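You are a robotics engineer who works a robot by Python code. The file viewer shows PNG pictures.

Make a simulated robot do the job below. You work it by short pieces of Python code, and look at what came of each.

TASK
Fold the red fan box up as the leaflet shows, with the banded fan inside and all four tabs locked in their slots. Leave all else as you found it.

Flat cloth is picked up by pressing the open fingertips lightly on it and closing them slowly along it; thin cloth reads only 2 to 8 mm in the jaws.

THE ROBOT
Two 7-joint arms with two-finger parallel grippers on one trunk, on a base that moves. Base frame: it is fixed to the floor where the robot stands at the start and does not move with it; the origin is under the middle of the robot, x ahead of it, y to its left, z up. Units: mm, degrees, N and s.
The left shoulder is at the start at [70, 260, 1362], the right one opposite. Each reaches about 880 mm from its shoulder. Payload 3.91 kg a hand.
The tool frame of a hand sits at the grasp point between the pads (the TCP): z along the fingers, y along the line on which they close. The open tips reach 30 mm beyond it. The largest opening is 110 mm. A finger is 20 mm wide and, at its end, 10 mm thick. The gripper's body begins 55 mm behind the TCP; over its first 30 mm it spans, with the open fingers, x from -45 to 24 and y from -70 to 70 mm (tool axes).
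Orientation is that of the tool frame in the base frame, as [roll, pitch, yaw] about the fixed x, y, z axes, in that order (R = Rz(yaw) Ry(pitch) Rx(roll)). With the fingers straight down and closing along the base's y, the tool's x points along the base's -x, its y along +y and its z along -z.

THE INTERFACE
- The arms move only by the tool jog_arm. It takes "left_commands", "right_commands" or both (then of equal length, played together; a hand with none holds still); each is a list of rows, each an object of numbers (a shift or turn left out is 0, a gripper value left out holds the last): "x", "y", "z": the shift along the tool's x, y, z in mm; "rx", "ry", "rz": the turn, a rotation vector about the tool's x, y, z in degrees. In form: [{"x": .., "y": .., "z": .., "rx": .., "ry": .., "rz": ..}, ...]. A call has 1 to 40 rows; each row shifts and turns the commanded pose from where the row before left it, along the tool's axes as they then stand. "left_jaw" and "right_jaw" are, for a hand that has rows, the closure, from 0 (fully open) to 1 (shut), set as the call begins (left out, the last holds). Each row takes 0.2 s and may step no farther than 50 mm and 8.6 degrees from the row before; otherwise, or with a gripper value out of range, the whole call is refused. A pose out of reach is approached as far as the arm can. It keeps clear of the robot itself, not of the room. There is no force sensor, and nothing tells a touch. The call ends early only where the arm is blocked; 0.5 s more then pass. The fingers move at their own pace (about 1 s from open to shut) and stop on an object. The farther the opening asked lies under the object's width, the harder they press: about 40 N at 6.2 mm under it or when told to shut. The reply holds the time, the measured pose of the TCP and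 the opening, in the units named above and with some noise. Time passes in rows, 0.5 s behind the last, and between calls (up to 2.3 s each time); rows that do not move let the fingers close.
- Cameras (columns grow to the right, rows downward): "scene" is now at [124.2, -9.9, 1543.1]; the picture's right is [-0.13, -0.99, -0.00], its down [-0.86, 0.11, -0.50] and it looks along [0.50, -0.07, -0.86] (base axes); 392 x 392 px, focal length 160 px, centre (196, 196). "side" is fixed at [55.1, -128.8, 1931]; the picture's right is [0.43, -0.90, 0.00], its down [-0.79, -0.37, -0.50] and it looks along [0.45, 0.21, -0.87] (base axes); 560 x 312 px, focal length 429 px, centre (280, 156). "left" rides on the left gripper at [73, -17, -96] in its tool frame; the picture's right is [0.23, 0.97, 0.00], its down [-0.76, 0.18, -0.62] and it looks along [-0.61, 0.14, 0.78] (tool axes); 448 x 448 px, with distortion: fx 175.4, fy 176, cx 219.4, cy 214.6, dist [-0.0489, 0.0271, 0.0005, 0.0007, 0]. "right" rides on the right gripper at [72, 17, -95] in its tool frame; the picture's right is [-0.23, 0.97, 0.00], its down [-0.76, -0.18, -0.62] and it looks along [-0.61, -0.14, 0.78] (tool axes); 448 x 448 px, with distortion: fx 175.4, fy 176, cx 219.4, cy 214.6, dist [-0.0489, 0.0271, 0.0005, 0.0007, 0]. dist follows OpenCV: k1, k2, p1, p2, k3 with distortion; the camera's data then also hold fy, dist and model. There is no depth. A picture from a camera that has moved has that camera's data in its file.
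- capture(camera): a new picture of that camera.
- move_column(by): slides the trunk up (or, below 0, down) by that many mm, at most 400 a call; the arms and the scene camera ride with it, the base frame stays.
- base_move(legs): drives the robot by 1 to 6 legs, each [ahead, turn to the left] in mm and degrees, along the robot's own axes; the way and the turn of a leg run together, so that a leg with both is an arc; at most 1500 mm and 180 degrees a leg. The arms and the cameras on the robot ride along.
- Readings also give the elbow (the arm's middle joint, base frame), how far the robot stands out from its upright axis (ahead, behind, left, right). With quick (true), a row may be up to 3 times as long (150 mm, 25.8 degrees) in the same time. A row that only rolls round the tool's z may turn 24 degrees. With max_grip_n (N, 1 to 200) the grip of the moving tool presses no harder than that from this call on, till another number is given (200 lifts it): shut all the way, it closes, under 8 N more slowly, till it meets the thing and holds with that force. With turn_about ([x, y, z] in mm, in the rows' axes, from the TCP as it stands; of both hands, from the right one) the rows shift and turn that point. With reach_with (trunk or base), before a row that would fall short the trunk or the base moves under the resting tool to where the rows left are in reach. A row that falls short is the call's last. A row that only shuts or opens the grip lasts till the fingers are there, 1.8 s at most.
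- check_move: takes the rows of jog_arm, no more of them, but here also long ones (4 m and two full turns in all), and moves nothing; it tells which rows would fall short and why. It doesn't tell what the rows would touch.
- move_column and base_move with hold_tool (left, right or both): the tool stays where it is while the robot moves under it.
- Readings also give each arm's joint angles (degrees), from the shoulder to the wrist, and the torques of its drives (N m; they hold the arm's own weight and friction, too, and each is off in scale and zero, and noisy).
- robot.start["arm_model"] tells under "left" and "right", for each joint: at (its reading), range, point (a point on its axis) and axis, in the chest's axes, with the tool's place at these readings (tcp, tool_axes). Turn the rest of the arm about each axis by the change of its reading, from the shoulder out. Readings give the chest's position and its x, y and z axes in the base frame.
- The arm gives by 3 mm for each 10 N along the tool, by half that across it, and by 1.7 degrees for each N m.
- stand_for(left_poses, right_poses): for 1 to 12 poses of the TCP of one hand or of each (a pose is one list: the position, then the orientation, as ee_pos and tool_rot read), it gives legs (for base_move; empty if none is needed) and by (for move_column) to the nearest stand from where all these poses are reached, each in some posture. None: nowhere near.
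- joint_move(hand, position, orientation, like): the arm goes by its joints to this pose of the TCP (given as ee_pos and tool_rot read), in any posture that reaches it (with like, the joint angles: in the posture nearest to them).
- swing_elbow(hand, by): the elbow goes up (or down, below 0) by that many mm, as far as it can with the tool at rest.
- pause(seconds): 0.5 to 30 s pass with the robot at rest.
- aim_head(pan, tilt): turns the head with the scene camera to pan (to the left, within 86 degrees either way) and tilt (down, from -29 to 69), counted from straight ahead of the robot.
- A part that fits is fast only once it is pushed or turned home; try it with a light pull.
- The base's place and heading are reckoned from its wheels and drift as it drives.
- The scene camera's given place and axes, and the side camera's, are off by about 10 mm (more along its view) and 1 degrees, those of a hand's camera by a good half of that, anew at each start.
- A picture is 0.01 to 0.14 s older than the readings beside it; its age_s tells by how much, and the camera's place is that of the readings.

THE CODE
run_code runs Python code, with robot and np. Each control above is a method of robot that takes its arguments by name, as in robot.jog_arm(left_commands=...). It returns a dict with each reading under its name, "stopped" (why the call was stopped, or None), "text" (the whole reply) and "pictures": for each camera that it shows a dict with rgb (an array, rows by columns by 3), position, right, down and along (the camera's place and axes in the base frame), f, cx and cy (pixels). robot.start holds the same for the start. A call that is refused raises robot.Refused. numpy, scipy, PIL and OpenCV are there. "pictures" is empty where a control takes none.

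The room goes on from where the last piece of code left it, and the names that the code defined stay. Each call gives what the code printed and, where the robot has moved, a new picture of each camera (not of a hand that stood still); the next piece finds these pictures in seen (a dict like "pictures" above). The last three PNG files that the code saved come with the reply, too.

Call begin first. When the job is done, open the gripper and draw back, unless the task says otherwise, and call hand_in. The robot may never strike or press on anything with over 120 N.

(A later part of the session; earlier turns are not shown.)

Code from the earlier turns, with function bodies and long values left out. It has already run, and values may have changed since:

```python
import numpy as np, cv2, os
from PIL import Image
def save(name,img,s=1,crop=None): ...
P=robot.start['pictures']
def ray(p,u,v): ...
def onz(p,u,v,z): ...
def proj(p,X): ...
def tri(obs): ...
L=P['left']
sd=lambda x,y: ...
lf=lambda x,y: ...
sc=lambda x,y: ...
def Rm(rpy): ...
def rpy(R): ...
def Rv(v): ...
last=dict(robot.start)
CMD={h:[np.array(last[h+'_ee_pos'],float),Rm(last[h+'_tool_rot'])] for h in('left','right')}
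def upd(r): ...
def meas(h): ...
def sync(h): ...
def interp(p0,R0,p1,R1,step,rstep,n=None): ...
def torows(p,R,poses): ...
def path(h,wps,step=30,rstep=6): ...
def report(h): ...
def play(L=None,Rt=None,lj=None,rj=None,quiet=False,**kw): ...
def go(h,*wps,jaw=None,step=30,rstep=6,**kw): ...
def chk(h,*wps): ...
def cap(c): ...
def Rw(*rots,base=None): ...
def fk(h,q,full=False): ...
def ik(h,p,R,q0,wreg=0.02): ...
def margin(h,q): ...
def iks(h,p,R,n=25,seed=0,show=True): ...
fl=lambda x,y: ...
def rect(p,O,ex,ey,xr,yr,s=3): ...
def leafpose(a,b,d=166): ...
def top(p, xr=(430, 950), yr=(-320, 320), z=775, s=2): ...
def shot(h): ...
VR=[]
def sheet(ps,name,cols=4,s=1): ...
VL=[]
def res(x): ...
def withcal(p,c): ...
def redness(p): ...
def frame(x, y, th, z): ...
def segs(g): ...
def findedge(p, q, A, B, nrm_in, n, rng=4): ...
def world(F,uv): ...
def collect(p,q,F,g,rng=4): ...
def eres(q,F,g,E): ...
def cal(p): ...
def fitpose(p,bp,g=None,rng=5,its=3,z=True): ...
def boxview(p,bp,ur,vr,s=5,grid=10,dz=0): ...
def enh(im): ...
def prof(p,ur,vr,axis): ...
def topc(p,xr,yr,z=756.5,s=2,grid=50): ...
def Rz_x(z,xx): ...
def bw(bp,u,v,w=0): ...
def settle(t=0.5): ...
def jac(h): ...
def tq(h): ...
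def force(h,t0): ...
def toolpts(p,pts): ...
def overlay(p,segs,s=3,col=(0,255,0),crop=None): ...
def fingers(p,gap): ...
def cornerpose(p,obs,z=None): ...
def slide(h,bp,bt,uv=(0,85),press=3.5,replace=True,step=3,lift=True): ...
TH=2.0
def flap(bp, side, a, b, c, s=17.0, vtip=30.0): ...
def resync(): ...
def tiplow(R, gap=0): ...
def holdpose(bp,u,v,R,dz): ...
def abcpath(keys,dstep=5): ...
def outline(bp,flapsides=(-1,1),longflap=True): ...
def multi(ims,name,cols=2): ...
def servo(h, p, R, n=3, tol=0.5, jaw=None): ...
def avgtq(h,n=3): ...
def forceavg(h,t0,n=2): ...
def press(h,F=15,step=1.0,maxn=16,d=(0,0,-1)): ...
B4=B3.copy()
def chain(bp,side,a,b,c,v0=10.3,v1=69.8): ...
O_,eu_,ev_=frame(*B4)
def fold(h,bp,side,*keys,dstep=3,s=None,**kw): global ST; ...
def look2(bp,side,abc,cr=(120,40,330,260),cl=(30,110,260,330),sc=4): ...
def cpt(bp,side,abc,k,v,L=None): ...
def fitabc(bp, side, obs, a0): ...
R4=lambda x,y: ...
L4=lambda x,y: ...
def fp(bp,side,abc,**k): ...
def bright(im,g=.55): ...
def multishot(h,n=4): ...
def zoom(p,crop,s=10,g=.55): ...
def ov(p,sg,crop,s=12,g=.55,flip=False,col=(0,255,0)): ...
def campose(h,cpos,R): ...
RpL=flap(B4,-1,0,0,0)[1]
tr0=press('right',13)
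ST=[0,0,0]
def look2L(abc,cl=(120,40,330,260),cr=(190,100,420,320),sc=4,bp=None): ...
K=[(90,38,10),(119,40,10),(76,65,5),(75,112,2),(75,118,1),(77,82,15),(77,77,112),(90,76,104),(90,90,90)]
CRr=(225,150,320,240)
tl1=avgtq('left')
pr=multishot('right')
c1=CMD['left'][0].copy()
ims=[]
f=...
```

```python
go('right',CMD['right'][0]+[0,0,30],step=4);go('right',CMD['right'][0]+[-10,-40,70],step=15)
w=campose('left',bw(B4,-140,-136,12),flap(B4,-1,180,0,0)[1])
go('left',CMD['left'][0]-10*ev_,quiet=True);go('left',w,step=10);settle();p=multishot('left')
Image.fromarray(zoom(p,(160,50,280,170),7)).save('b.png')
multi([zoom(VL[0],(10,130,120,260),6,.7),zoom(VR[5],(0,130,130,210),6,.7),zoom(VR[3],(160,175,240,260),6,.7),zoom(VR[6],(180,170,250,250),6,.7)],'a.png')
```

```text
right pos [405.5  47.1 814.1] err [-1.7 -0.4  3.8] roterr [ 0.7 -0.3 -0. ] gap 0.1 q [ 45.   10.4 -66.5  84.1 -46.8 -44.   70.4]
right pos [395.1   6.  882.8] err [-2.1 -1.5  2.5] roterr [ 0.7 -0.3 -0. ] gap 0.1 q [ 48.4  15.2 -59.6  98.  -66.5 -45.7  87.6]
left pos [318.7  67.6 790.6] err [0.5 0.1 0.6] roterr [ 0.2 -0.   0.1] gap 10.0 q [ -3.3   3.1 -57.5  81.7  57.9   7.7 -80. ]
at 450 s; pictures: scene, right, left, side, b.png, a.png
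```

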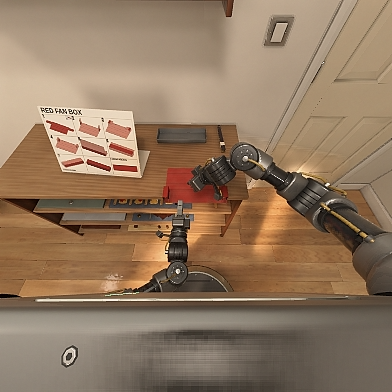

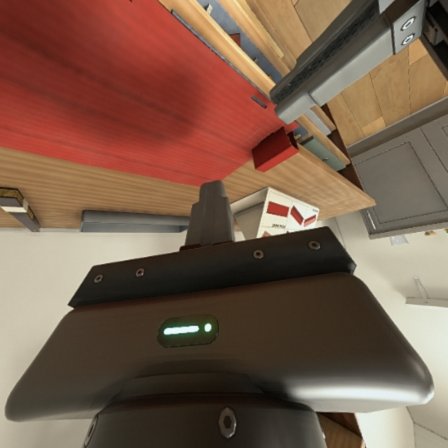

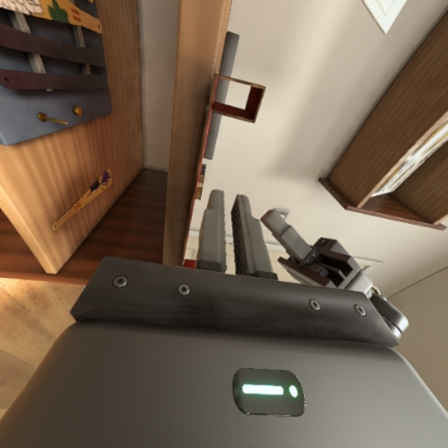

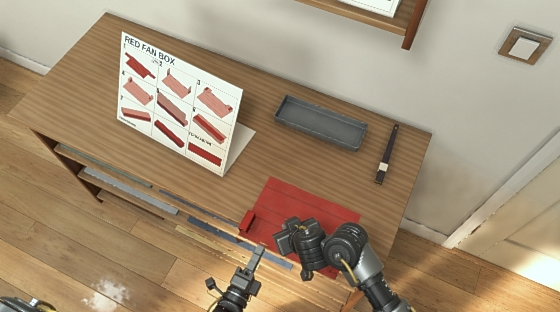

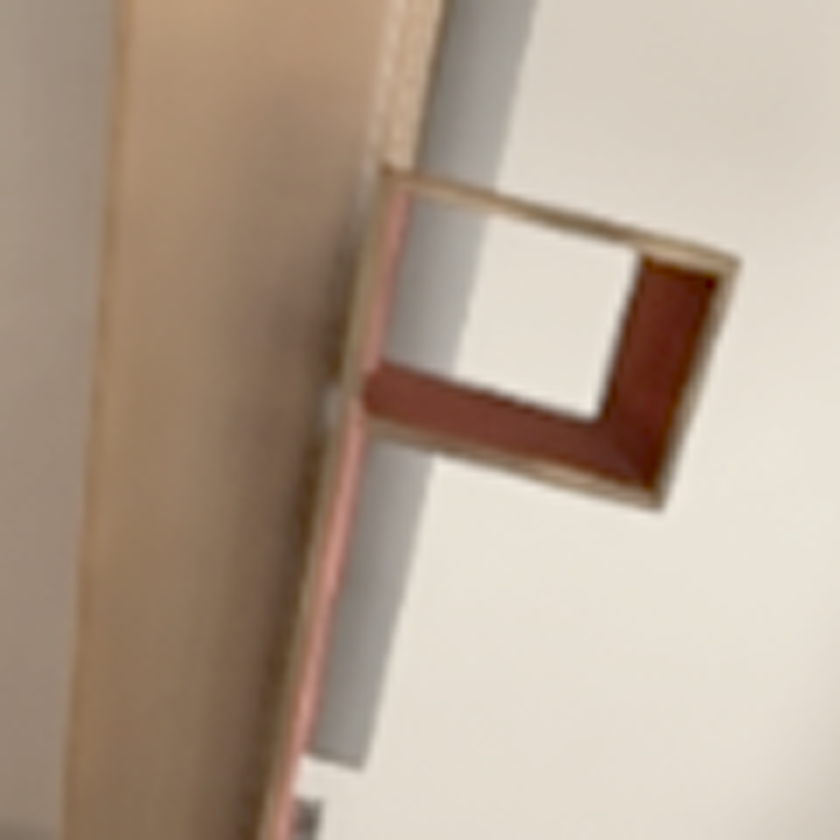

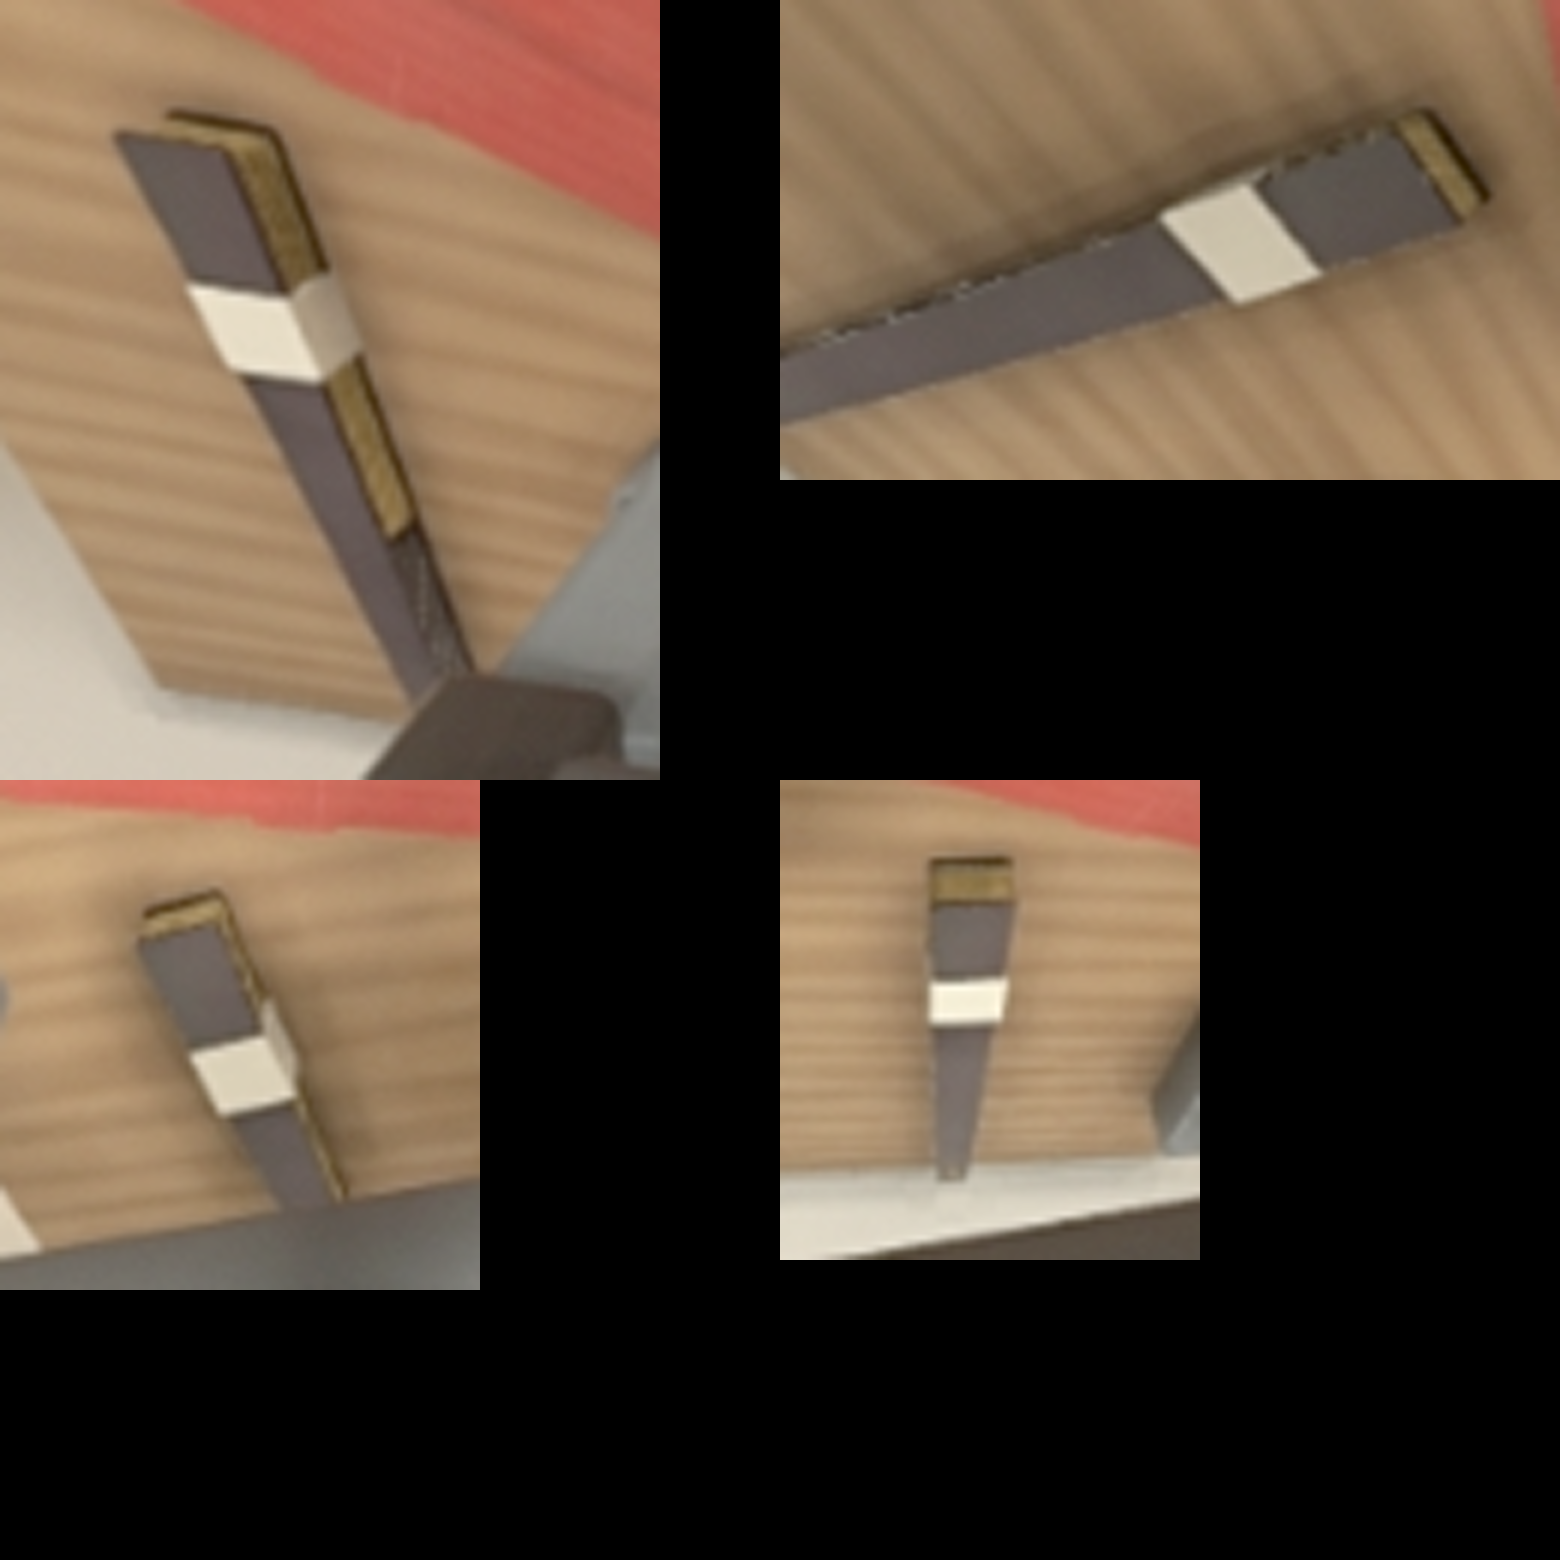

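```python
a_=lambda x,y:(cal(VL[0]),10+x/6-.42,130+y/6-.42)
b_=lambda x,y:(cal(VR[5]),(x-780)/6-.42,130+y/6-.42)
c_=lambda x,y:(cal(VR[3]),160+x/6-.42,175+(y-780)/6-.42)
d_=lambda x,y:(cal(VR[6]),180+(x-780)/6-.42,170+(y-780)/6-.42)
print('top right',tri([a_(112,131),b_(1395,127),c_(137,937),d_(929,905)]))
print('top left',tri([a_(226,150),b_(1460,225),c_(218,920),d_(1014,903)]))
print('band near',tri([a_(187,284),b_(1247,182),c_(190,1052),d_(929,982)]),tri([a_(290,294),b_(1322,274),c_(262,1036),d_(1007,978)]))
print('band far',tri([a_(236,374),b_(1160,216),c_(222,1115),d_(930,1023)]),tri([a_(325,383),b_(1240,305),c_(296,1098),d_(1002,1020)]))
print('rivet',tri([d_(953,1172),(cal(dict(L,hand='left')),180/3-.33,692/3-.33)]), onz(*d_(953,1180),778))
print('shelf',tri([(P['side'],408,50),(P['scene'],200,76)]))
print('right wall',onz(ims_s:=cal(VR[5]),0,0,0) if False else '')
chest0=list(last['chest position'])
for bx,z in[(40,1265),(40,1170),(70,1200)]:
    last['chest position']=[bx,0,z];print(bx,z)
    for tilt in(20,30):
        R=Rw([0,-tilt,0]);o=iks('right',np.array([785,-156,765])-R[:,2]*25,R,n=8,show=False);print('   pick',tilt,[(qq.round().tolist(),round(margin('right',qq))) for qq in o[:2]])
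        R=Rw([0,-tilt,0],[0,0,90]);o=iks('right',np.array([405,-15,768])-R[:,2]*25,R,n=8,show=False);print('   put',tilt,[(qq.round().tolist(),round(margin('right',qq))) for qq in o[:2]])
last['chest position']=chest0
```

```text
top right (array([ 683.1, -173.8,  774.3]), [1.0, 0.4, 1.8, 1.2])
top left (array([ 682.2, -150.2,  774.8]), [0.3, 0.4, 1.0, 1.0])
band near (array([ 722.7, -172. ,  775.8]), [0.6, 0.6, 0.6, 0.8]) (array([ 720.8, -148.4,  776.3]), [0.9, 0.6, 1.0, 0.1])
band far (array([ 749.5, -170.3,  775.5]), [1.4, 1.2, 0.9, 0.6]) (array([ 746.9, -146.4,  776.6]), [0.7, 0.8, 0.4, 0.6])
rivet (array([ 885.9, -153.1,  778. ]), [1.0, 1.0]) [ 893.5 -152.2  778. ]
shelf (array([ 717.4, -101. , 1288.7]), [0.1, 0.1])
right wall 
40 1265
   pick 20 [([52.0, -12.0, 3.0, 26.0, 21.0, -56.0, -14.0], 11), ([71.0, -9.0, -147.0, 13.0, -34.0, 26.0, 147.0], 0)]
   put 20 [([-6.0, -22.0, -8.0, 109.0, -12.0, -104.0, -73.0], 1), ([39.0, 16.0, -66.0, 104.0, -83.0, -40.0, 67.0], 1)]
   pick 30 [([67.0, 6.0, -96.0, 37.0, -39.0, -21.0, 114.0], 29), ([46.0, -20.0, 22.0, 40.0, 34.0, -43.0, -42.0], 3)]
   put 30 [([25.0, 16.0, -45.0, 104.0, -84.0, -41.0, 48.0], 0)]
40 1170
   pick 20 [([82.0, 3.0, -111.0, 38.0, -55.0, -1.0, 129.0], 26), ([48.0, -8.0, -10.0, 52.0, 14.0, -81.0, -2.0], 15)]
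   put 20 [([60.0, 17.0, -79.0, 118.0, -84.0, -27.0, 93.0], 0)]
   pick 30 [([79.0, 12.0, -100.0, 55.0, -50.0, -22.0, 129.0], 34), ([41.0, -10.0, -9.0, 61.0, 28.0, -72.0, -16.0], 13)]
   put 30 [([46.0, 22.0, -62.0, 120.0, -84.0, -29.0, 78.0], 0)]
70 1200
   pick 20 [([79.0, 9.0, -105.0, 49.0, -55.0, -11.0, 131.0], 29), ([41.0, -7.0, -12.0, 60.0, 14.0, -81.0, -1.0], 16)]
   put 20 [([54.0, 16.0, -80.0, 120.0, -84.0, -33.0, 92.0], 0), ([-7.0, -18.0, -19.0, 122.0, -0.0, -115.0, -73.0], 0)]
   pick 30 [([75.0, 15.0, -100.0, 63.0, -49.0, -27.0, 131.0], 35), ([36.0, -12.0, -8.0, 66.0, 34.0, -70.0, -24.0], 11)]
   put 30 [([39.0, 21.0, -61.0, 121.0, -84.0, -35.0, 75.0], 0), ([-9.0, -23.0, -13.0, 123.0, 13.0, -114.0, -93.0], 0)]
at 450 s; pictures: none, as the robot has not moved
```

```python
V0,LD,LE,LF=71.8,36.0,65.4,35.3
def longpose(bp,a,b,c,s=19.0,utip=131.0):
    O,eu,ev=frame(*bp);ez=np.array([0,0,1.])
    d=lambda t:np.cos(np.radians(t))*ev+np.sin(np.radians(t))*ez
    p=O-ez*TH/2+V0*ev+LD*d(a)+LE*d(a+b)+s*d(a+b+c)+(utip+30)*eu
    return p,Rz_x(-eu,-d(a+b+c))
def clamppose(bp,u,vtip=19):
    O,eu,ev=frame(*bp);return O+u*eu+(vtip-30)*ev-[0,0,TH/2],Rz_x(ev,eu)
BC=np.array([390-24.,-133,-0.7,761.0])
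KL=[(0,0,0),(15,25,10),(88,30,10),(25,120,10),(35,80,110),(88,75,66)]
chest0=list(last['chest position']);axes0=last['chest axes']
def setstand(bx,by,ps,z):
    last['chest position']=[bx,by,z];last['chest axes']=Rv([0,0,ps]).T.tolist()
def evalstand(bx,by,ps,z,show=False):
    setstand(bx,by,ps,z);ms=[]
    q=np.array([20,20,-60,80,20,0,110.])
    for k in KL:
        q0=q.copy();q0[2]=-60;q0[6]=110-sum(k)
        q,e=ik('right',*longpose(BC,*k),q0);ms.append(margin('right',q)-10*e)
        if show: print('  R',k,q,round(e,1),fk('right',q,True)[2][3])
    q=np.array([20,20,-60,80,20,0,110.])
    for w in(clamppose(B4,20,-15),clamppose(BC,20)):
        q,e=ik('left',*w,q);ms.append(margin('left',q)-10*e)
        if show: print('  L',q,round(e,1),fk('left',q,True)[2][3])
    return min(ms)
out=[]
for ps in(35,45):
  for dist in(430,500):
    for lat in(-60,0,60):
      for z in(1200,1265):
        c,s_=np.cos(np.radians(ps)),np.sin(np.radians(ps))
        bx,by=388-dist*c-lat*s_,-260-dist*s_+lat*c
        out.append((round(evalstand(bx,by,ps,z)),round(bx),round(by),ps,z))
out.sort(reverse=True);print(out[:10])
evalstand(*out[0][1:],show=True)
last['chest position']=chest0;last['chest axes']=axes0
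```

```text
[(42, 34, -614, 45, 1265), (39, 70, -556, 35, 1265), (39, -8, -571, 45, 1265), (38, 36, -507, 35, 1265), (38, -22, -547, 35, 1265), (37, 126, -606, 45, 1265), (37, 1, -457, 35, 1265), (36, 84, -564, 45, 1265), (36, 77, -656, 45, 1200), (36, 13, -596, 35, 1200)]
  R (0, 0, 0) [ 23.1  22.2 -56.4  55.8   9.1  34.1 126.7] 0.0 [ 462.4 -721.7  940.6]
  R (15, 25, 10) [ 19.6  28.5 -53.2  77.9   6.3  19.1  74.8] 0.0 [ 473.8 -766.6  947.1]
  R (88, 30, 10) [ 10.8  25.3 -57.6  99.8  13.    0.7 -14.7] 0.0 [ 423.1 -788.   921.2]
  R (25, 120, 10) [ 10.4  23.  -58.5  89.7  13.9   9.1 -41.3] 0.0 [ 411.4 -778.7  915.2]
  R (35, 80, 110) [  12.1   24.7  -57.1   89.2   12.3    9.7 -108.9] 0.0 [ 426.5 -779.5  921.9]
  R (88, 75, 66) [   7.9   19.5  -59.9   87.    15.8   11.  -118.7] 0.0 [ 385.  -773.7  905.1]
  L [ 27.5  25.  -55.   44.4   4.7  46.1 129.9] 0.0 [ -71.  -157.   959.7]
  L [ 18.7  21.8 -57.8  64.5  10.5  28.5 122.8] 0.0 [ -89.9 -205.4  928.5]
at 450 s; pictures: none, as the robot has not moved
```

```python
Rf=Rw([0,-30,0],[0,0,2.7])
WL=[([280,150,830],flap(B4,-1,90,0,0)[1]),([240,290,920],RpL)]
WR=[([480,-160,880],Rf)]
r1=chk('left',*WL);r2=chk('right',*WR)
if 'every row' in r1['text'] and 'every row' in r2['text']:
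    go('left',*WL);go('right',*WR,jaw=0.45)
    r=robot.base_move(legs=[[175,0]]);upd(r);print(r['stopped']);resync();print(last['stands out'])
```

```text
every row is in reach
every row is in reach
left pos [240.6 289.5 920.7] err [ 0.6 -0.5  0.7] roterr [ 0.2  0.1 -0.3] gap 10.0 q [-31.6  29.3 -26.8 128.5  36.9  -2.4  98. ]
right pos [ 477.7 -159.6  882.7] err [-2.3  0.4  2.7] roterr [ 0.6  0.  -0.1] gap 60.6 q [ 58.5  24.2 -65.8  90.5 -75.5 -52.  133.6]
None
left pos [414.6 289.2 919.8] err [0. 0. 0.] roterr [0. 0. 0.] gap 10.0 q [-31.6  29.3 -26.8 128.2  36.9  -2.1  98. ]
right pos [ 652.4 -159.4  882.7] err [0. 0. 0.] roterr [0. 0. 0.] gap 60.6 q [ 58.5  24.2 -65.8  90.4 -75.6 -52.  133.6]
[45.7, -0.8, -0.2] [45.2, -0.6, 1261.9]
[633.0, 284.0, 511.0, 468.0]
at 461 s; pictures: scene, right, left, side
```

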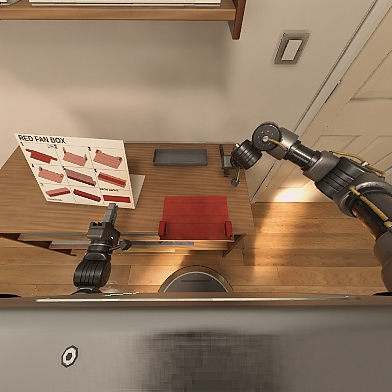

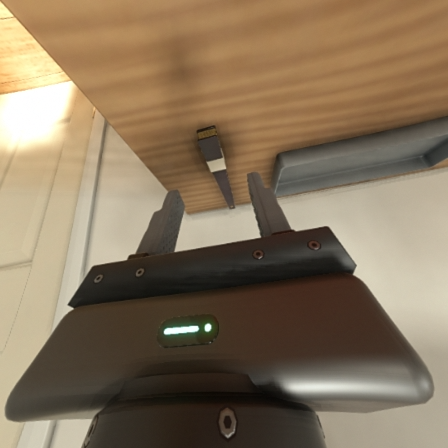

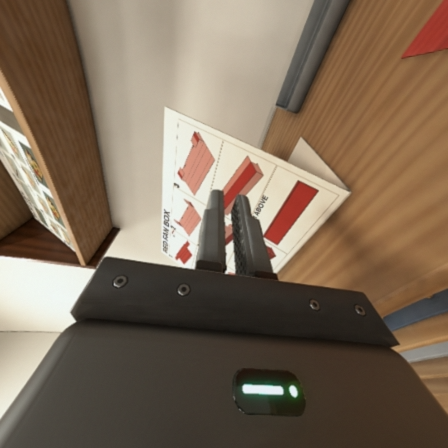

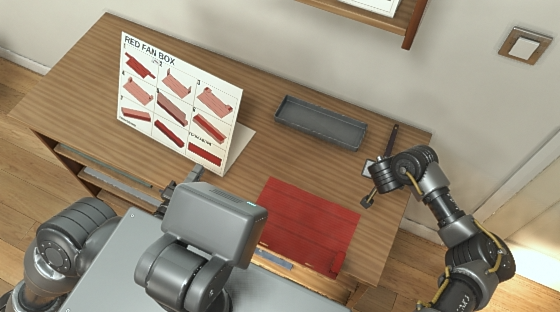

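```python
FO=np.array([682.7,-162,759.3]);fe=Rv([0,0,2.7])[:,0];fl_=Rv([0,0,2.7])[:,1]
def fanmodel(O,fe,fl_,up=np.array([0,0,1.])):
    P=lambda s,t,w:O+s*fe+t*fl_+w*up
    return [[P(0,-12,16),P(0,12,16),P(211,6.5,16),P(211,-6.5,16),P(0,-12,16),P(0,-12,0),P(0,12,0),P(0,12,16)]]
pg=FO+100*fe+[0,0,7.2]-30*Rf[:,2];print(pg)
chk('right',(pg+[0,0,32],Rf),pg,pg+[0,0,100])
go('right',(pg+[0,0,32],Rf),step=20);settle();report('right');p=shot('right')
Image.fromarray(overlay(p,fanmodel(FO,fe,fl_)+fingers(p,60.6),5,crop=(110,30,330,260))).save('a.png')
```

```text
[ 767.6 -158.   792.5]
every row is in reach
right pos [ 767.3 -156.1  822.8] err [-0.3  1.9 -1.7] roterr [-0.1 -0.1 -0.1] gap 60.6 q [ 61.8  13.2 -71.5  51.4 -46.1 -38.2  99.3]
right pos [ 765.5 -156.4  823.6] err [-2.1  1.6 -0.9] roterr [-0.2 -0.3 -0.1] gap 60.6 q [ 61.8  13.3 -71.5  51.7 -46.1 -38.3  99.4]
at 463 s; pictures: scene, right, side, a.png
```

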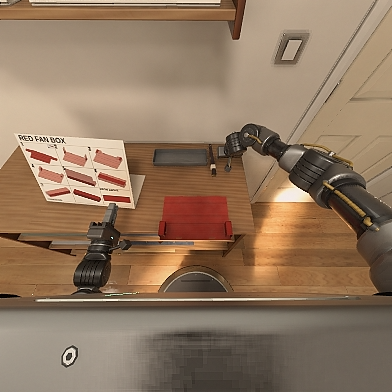

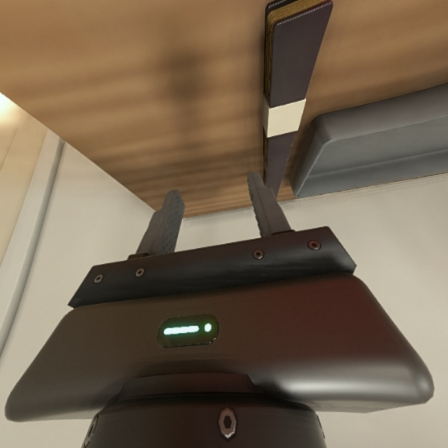

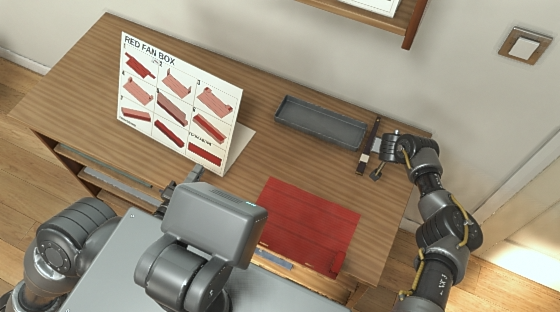

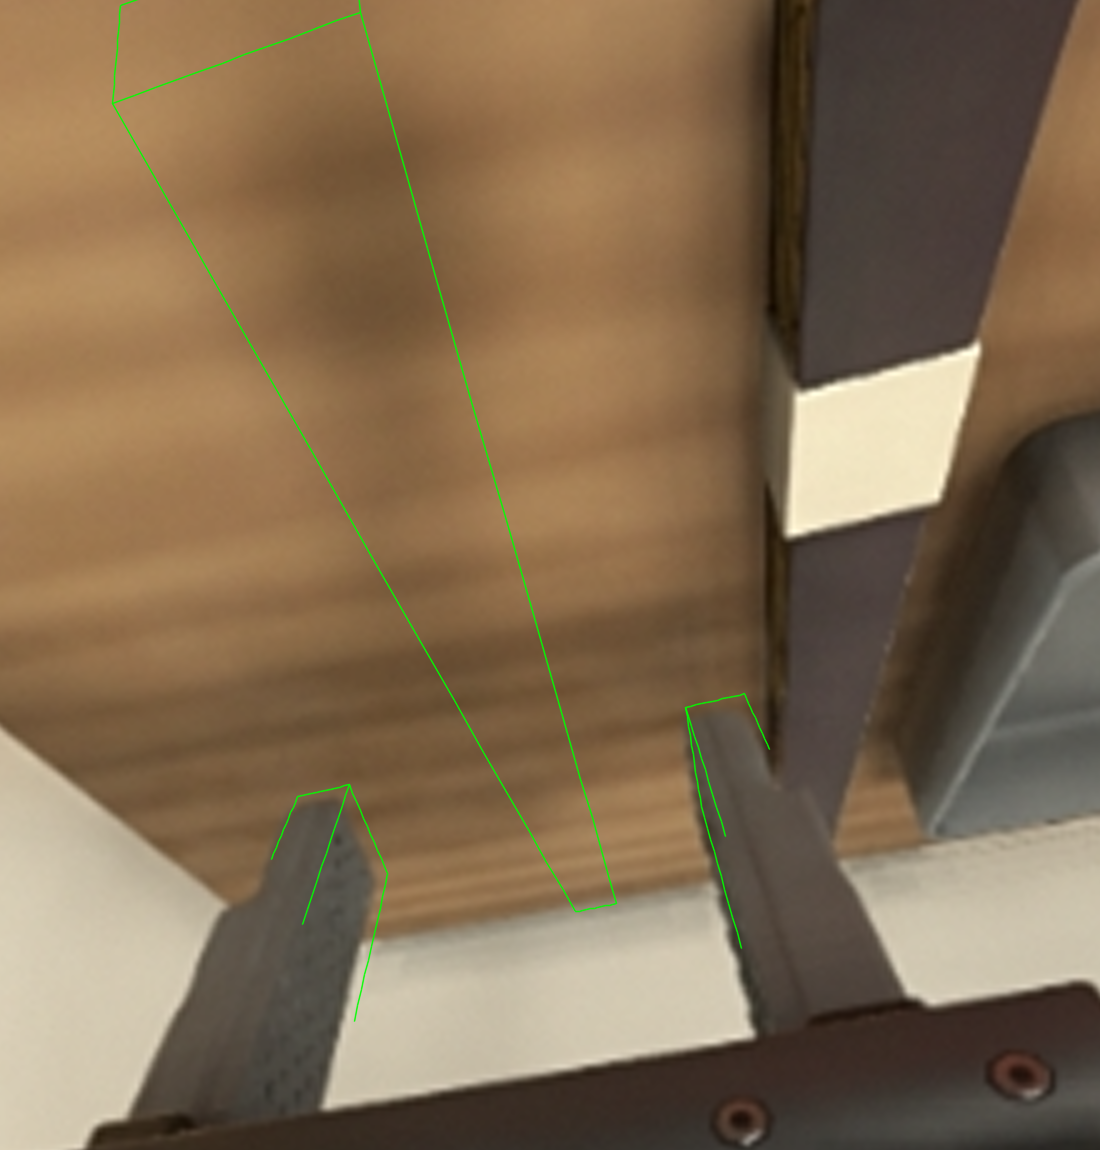

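```python
settle(2);p=shot('right');q=cal(p)
for uv in[(273,24),(333,1),(269.5,107.5),(306,98.5),(267.5,137.5),(298,130)]: print(uv,onz(q,*uv,775.8))
ps=cap('side')
multi([zoom(P['side'],(260,80,440,200),5,.8),zoom(ps,(260,80,440,200),5,.8)],'a.png')
Image.fromarray(topc(p,(650,950),(-280,50),775.5,3,25)).save('b.png')
```

```text
(273, 24) [ 687.7 -110.3  775.8]
(333, 1) [687.  -86.3 775.8]
(269.5, 107.5) [ 728.4 -107.2  775.8]
(306, 98.5) [727.9 -83.9 775.8]
(267.5, 137.5) [ 755.1 -106.   775.8]
(298, 130) [753.9 -82.4 775.8]
at 465 s; pictures: scene, side, a.png, b.png
```

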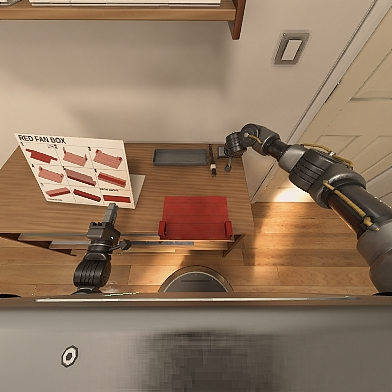

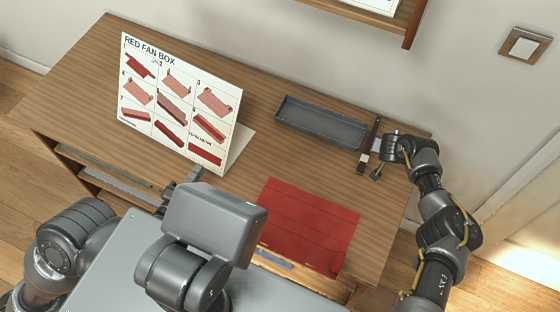

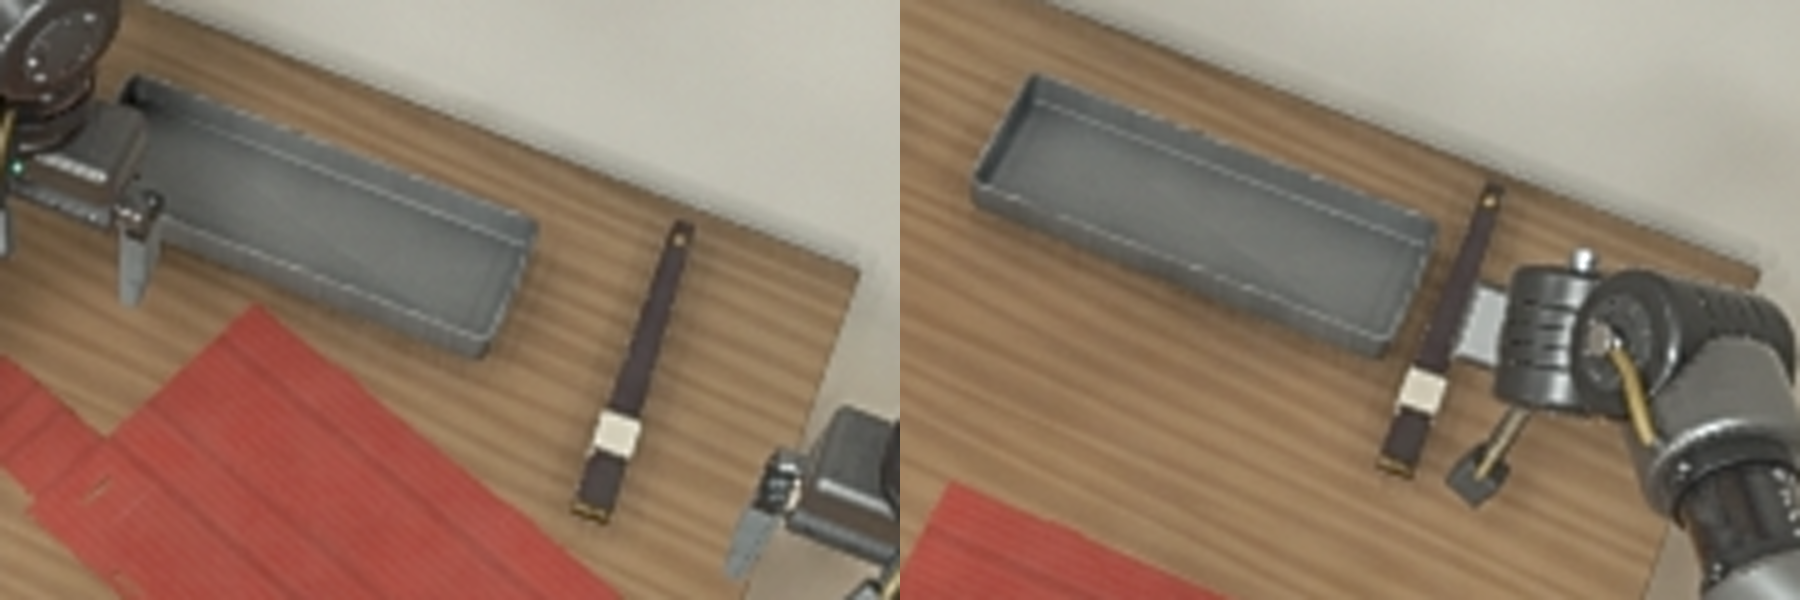

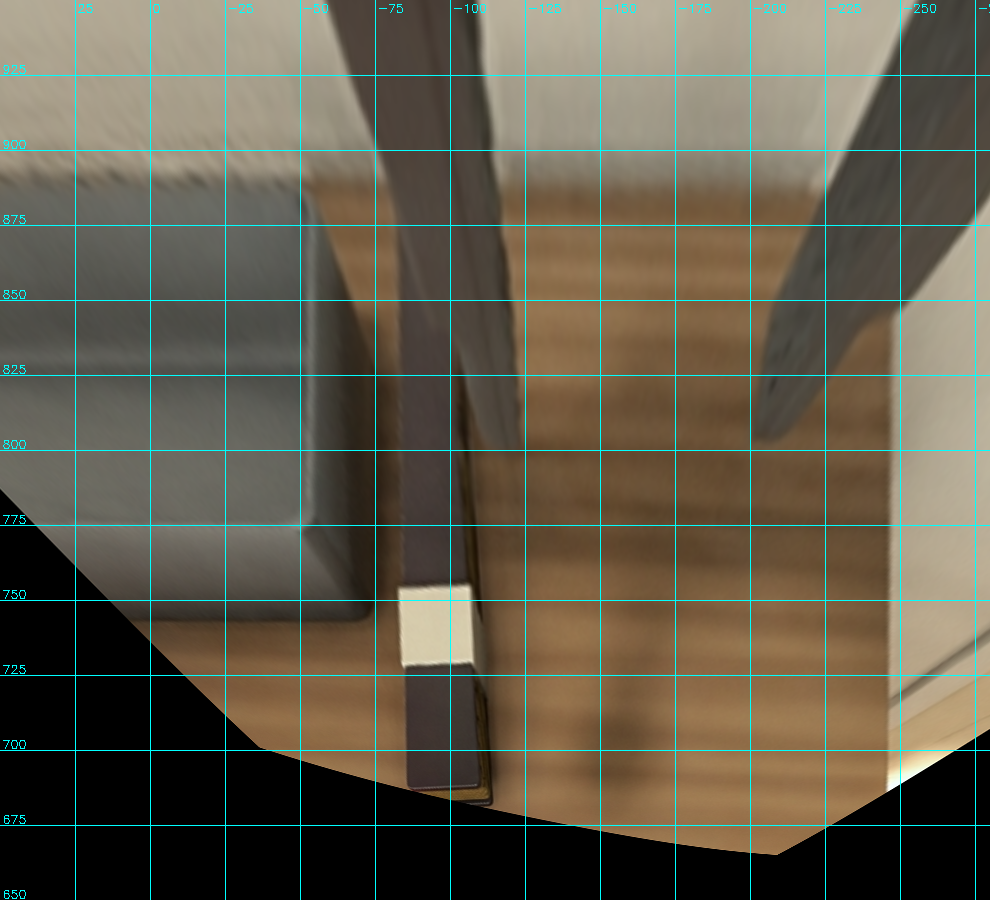

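```python
FO=np.array([687.3,-98.3,759.3]);fe=Rv([0,0,2.9])[:,0];fl_=Rv([0,0,2.9])[:,1];Rf=Rw([0,-30,0],[0,0,2.9])
pg=FO+54*fe+[0,0,7.5]-30*Rf[:,2];print(pg)
go('right',(pg+[0,-1.5,35],Rf),step=15,jaw=1-42/110);settle(1);report('right');p=shot('right')
Image.fromarray(overlay(p,fanmodel(FO,fe,fl_)+fingers(p,42),5,crop=(110,30,330,260))).save('a.png')
```

```text
[726.3 -96.3 792.8]
right pos [724.4 -96.9 827.8] err [-1.9  0.9  0. ] roterr [-0.2 -0.3 -0.3] gap 41.7 q [ 59.7  11.1 -71.5  61.6 -50.9 -47.4 109.1]
right pos [724.4 -96.6 827.9] err [-1.9  1.2  0.1] roterr [-0.2 -0.3 -0.3] gap 41.7 q [ 59.7  11.1 -71.5  61.6 -50.9 -47.4 109.1]
at 468 s; pictures: scene, right, side, a.png
```

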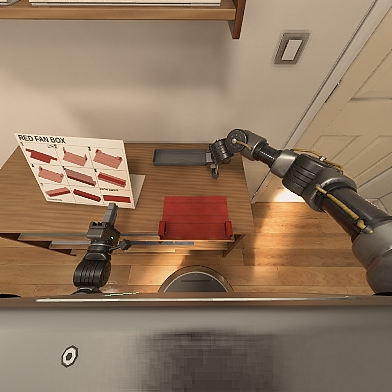

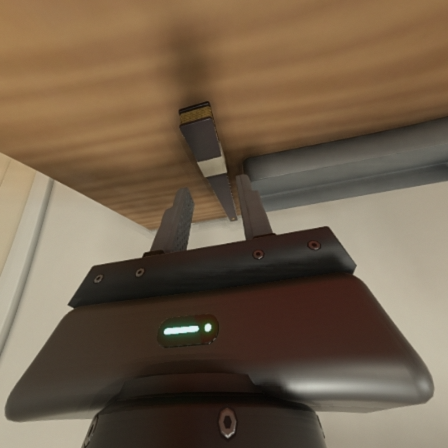

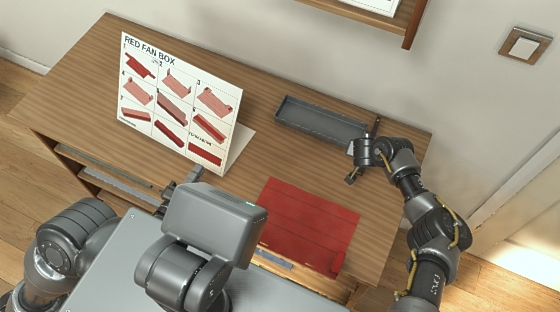

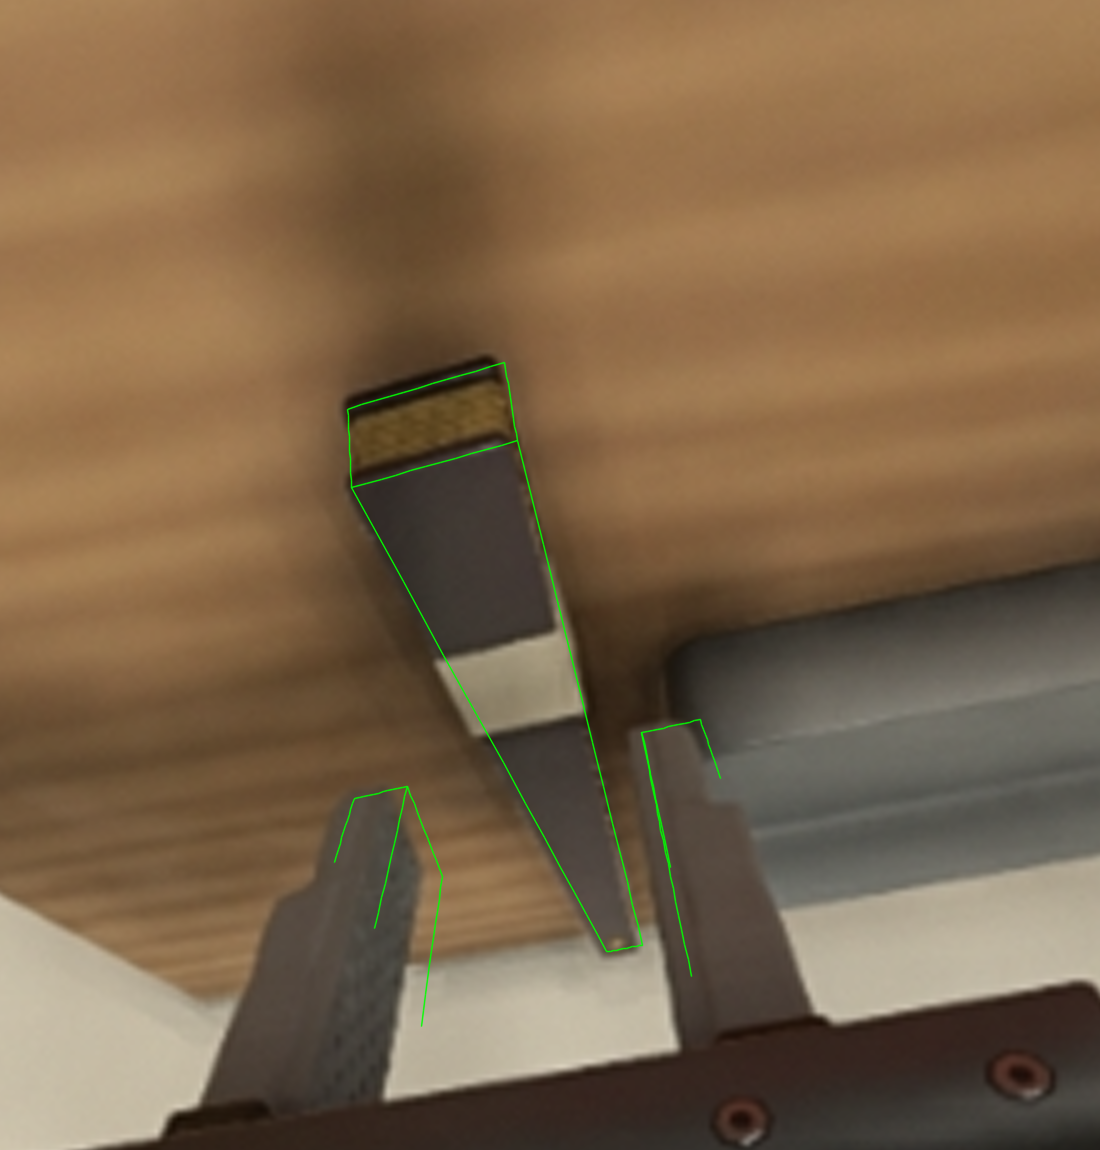

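```python
go('right',pg+[1,-0.8,0.3],step=6);settle();report('right');pa=shot('right')
play(Rt=[tuple(CMD['right'])]*7,rj=1,max_grip_n=15);settle()
GP,GR=meas('right');GC=CMD['right'][0].copy();pb=shot('right')
go('right',CMD['right'][0]+[0,0,25],step=5);go('right',CMD['right'][0]+[-15,-15,55],step=10);settle();pc=shot('right')
multi([zoom(k,(130,90,320,260),3,.8) for k in(pa,pb,pc)],'a.png',3)
```

```text
right pos [727.5 -99.  792.7] err [ 0.2 -1.9 -0.4] roterr [-0.1 -0.3  0.1] gap 41.7 q [ 57.9   9.7 -74.4  56.1 -43.5 -44.  103.7]
right pos [727.4 -98.7 792.9] err [ 0.1 -1.6 -0.2] roterr [-0.1 -0.3  0.1] gap 41.7 q [ 57.9   9.7 -74.4  56.2 -43.5 -44.  103.7]
right pos [727.7 -97.8 794.1] err [ 0.4 -0.7  1. ] roterr [-0.1 -0.3  0.1] gap 20.8 q [ 57.9   9.7 -74.3  56.2 -43.6 -44.1 103.7]
right pos [726.5 -97.6 818.6] err [-0.8 -0.5  0.5] roterr [ 0.  -0.1  0.4] gap 20.8 q [ 59.6  10.5 -72.8  59.5 -48.9 -45.7 107.4]
right pos [ 712.1 -112.4  873.2] err [-0.2 -0.3  0.1] roterr [ 0.  -0.2  0.1] gap 20.8 q [ 60.8  14.5 -65.6  71.  -63.7 -51.  117. ]
at 478 s; pictures: scene, right, side, a.png
```

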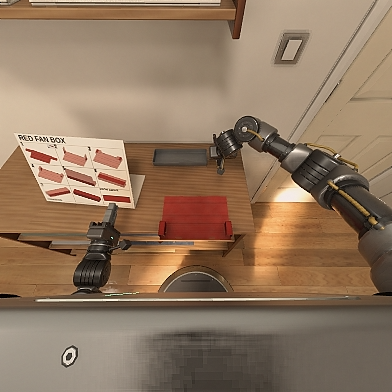

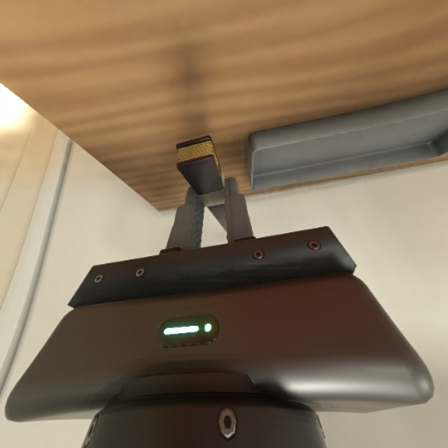

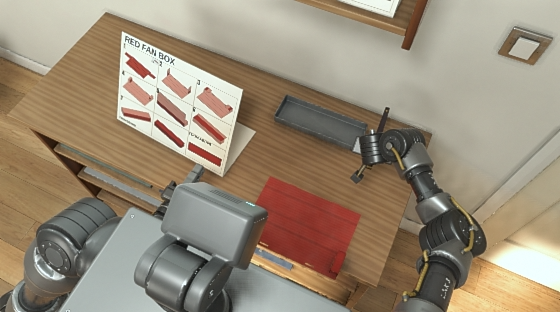

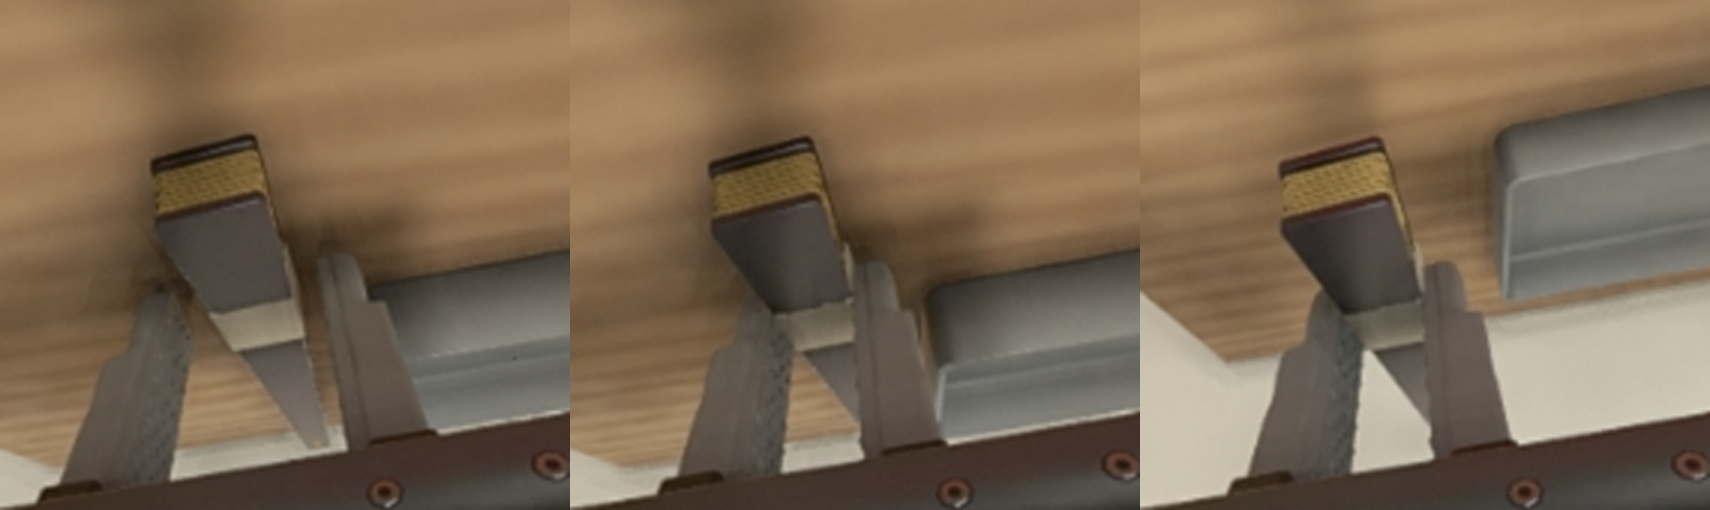

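```python
Rc=Rw([0,-30,0],[0,0,45])
WR=[([600,-200,900],Rw([0,-30,0],[0,0,25])),([520,-220,890],Rc)]
r=chk('right',*WR)
if 'every row' in r['text']: go('right',*WR,step=20,rstep=4)
r=robot.aim_head(pan=-70,tilt=50);upd(r);p=cap('scene');Image.fromarray(zoom(p,(0,0,392,392),3,1)).save('a.png');psc=p
print(last['stands out'],last['left_elbow'],last['right_elbow'])
```

```text
every row is in reach
right pos [ 519.8 -221.1  890.3] err [-0.2 -1.1  0.3] roterr [-0.1 -0.4 -0.1] gap 20.8 q [ 48.5  49.1 -62.1 119.4 -64.8 -32.1  94. ]
[510.0, 284.0, 511.0, 605.0] [-38.0, 432.6, 961.6] [325.7, -531.9, 1094.8]
at 482 s; pictures: scene, right, side, a.png
```

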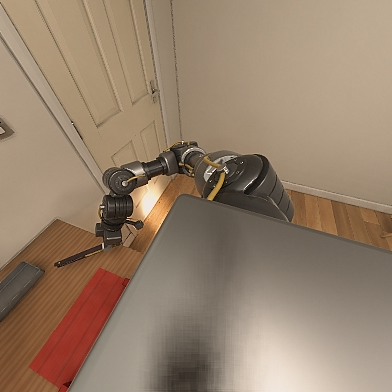

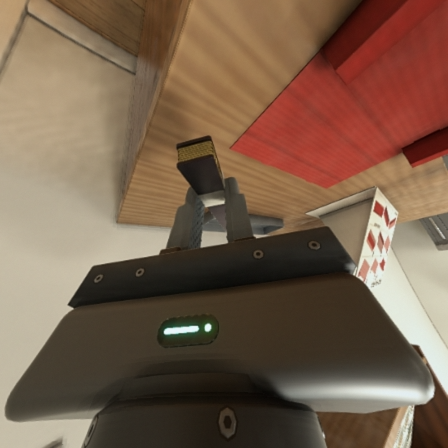

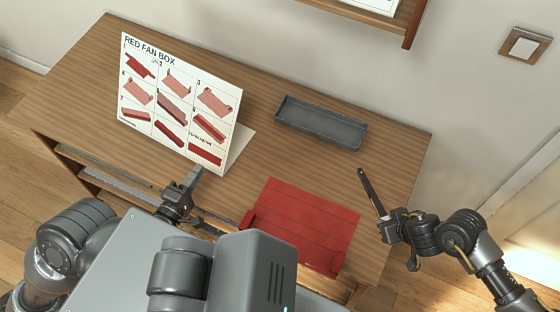

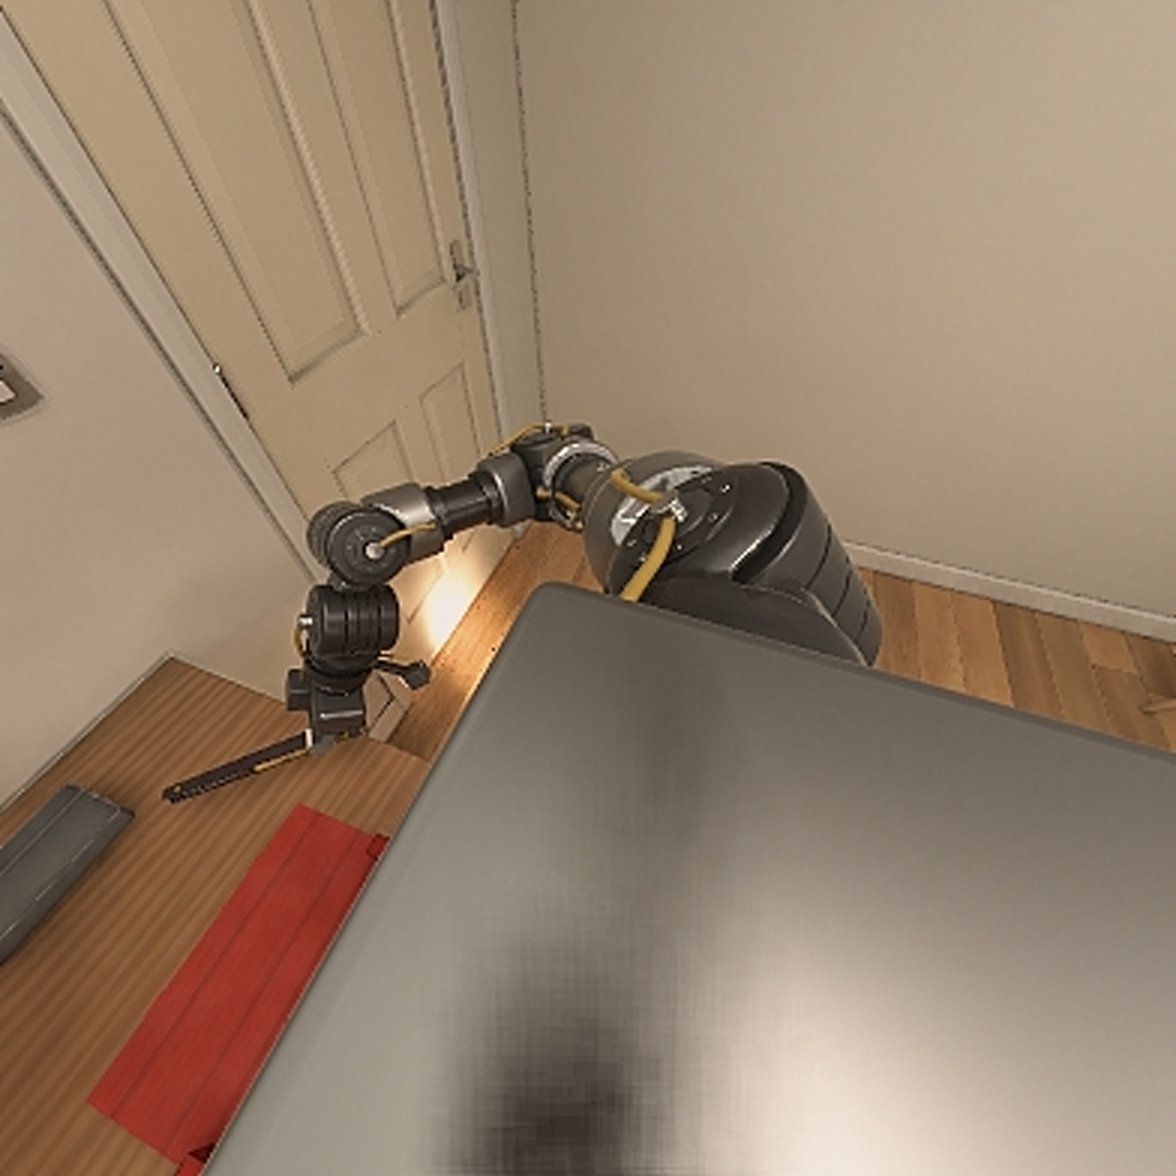

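```python
print(onz(psc,1000/3,599/3,0))
r=robot.aim_head(pan=0,tilt=55);upd(r)
r=robot.base_move(legs=[[-200,0],[0,-72.7]]);upd(r);print(r['stopped'],last['robot x, y, heading'])
```

```text
[ -982.4 -1722.8     0. ]
None [-154.3, -2.0, -76.0]
at 490 s; pictures: scene, right, left, side
```

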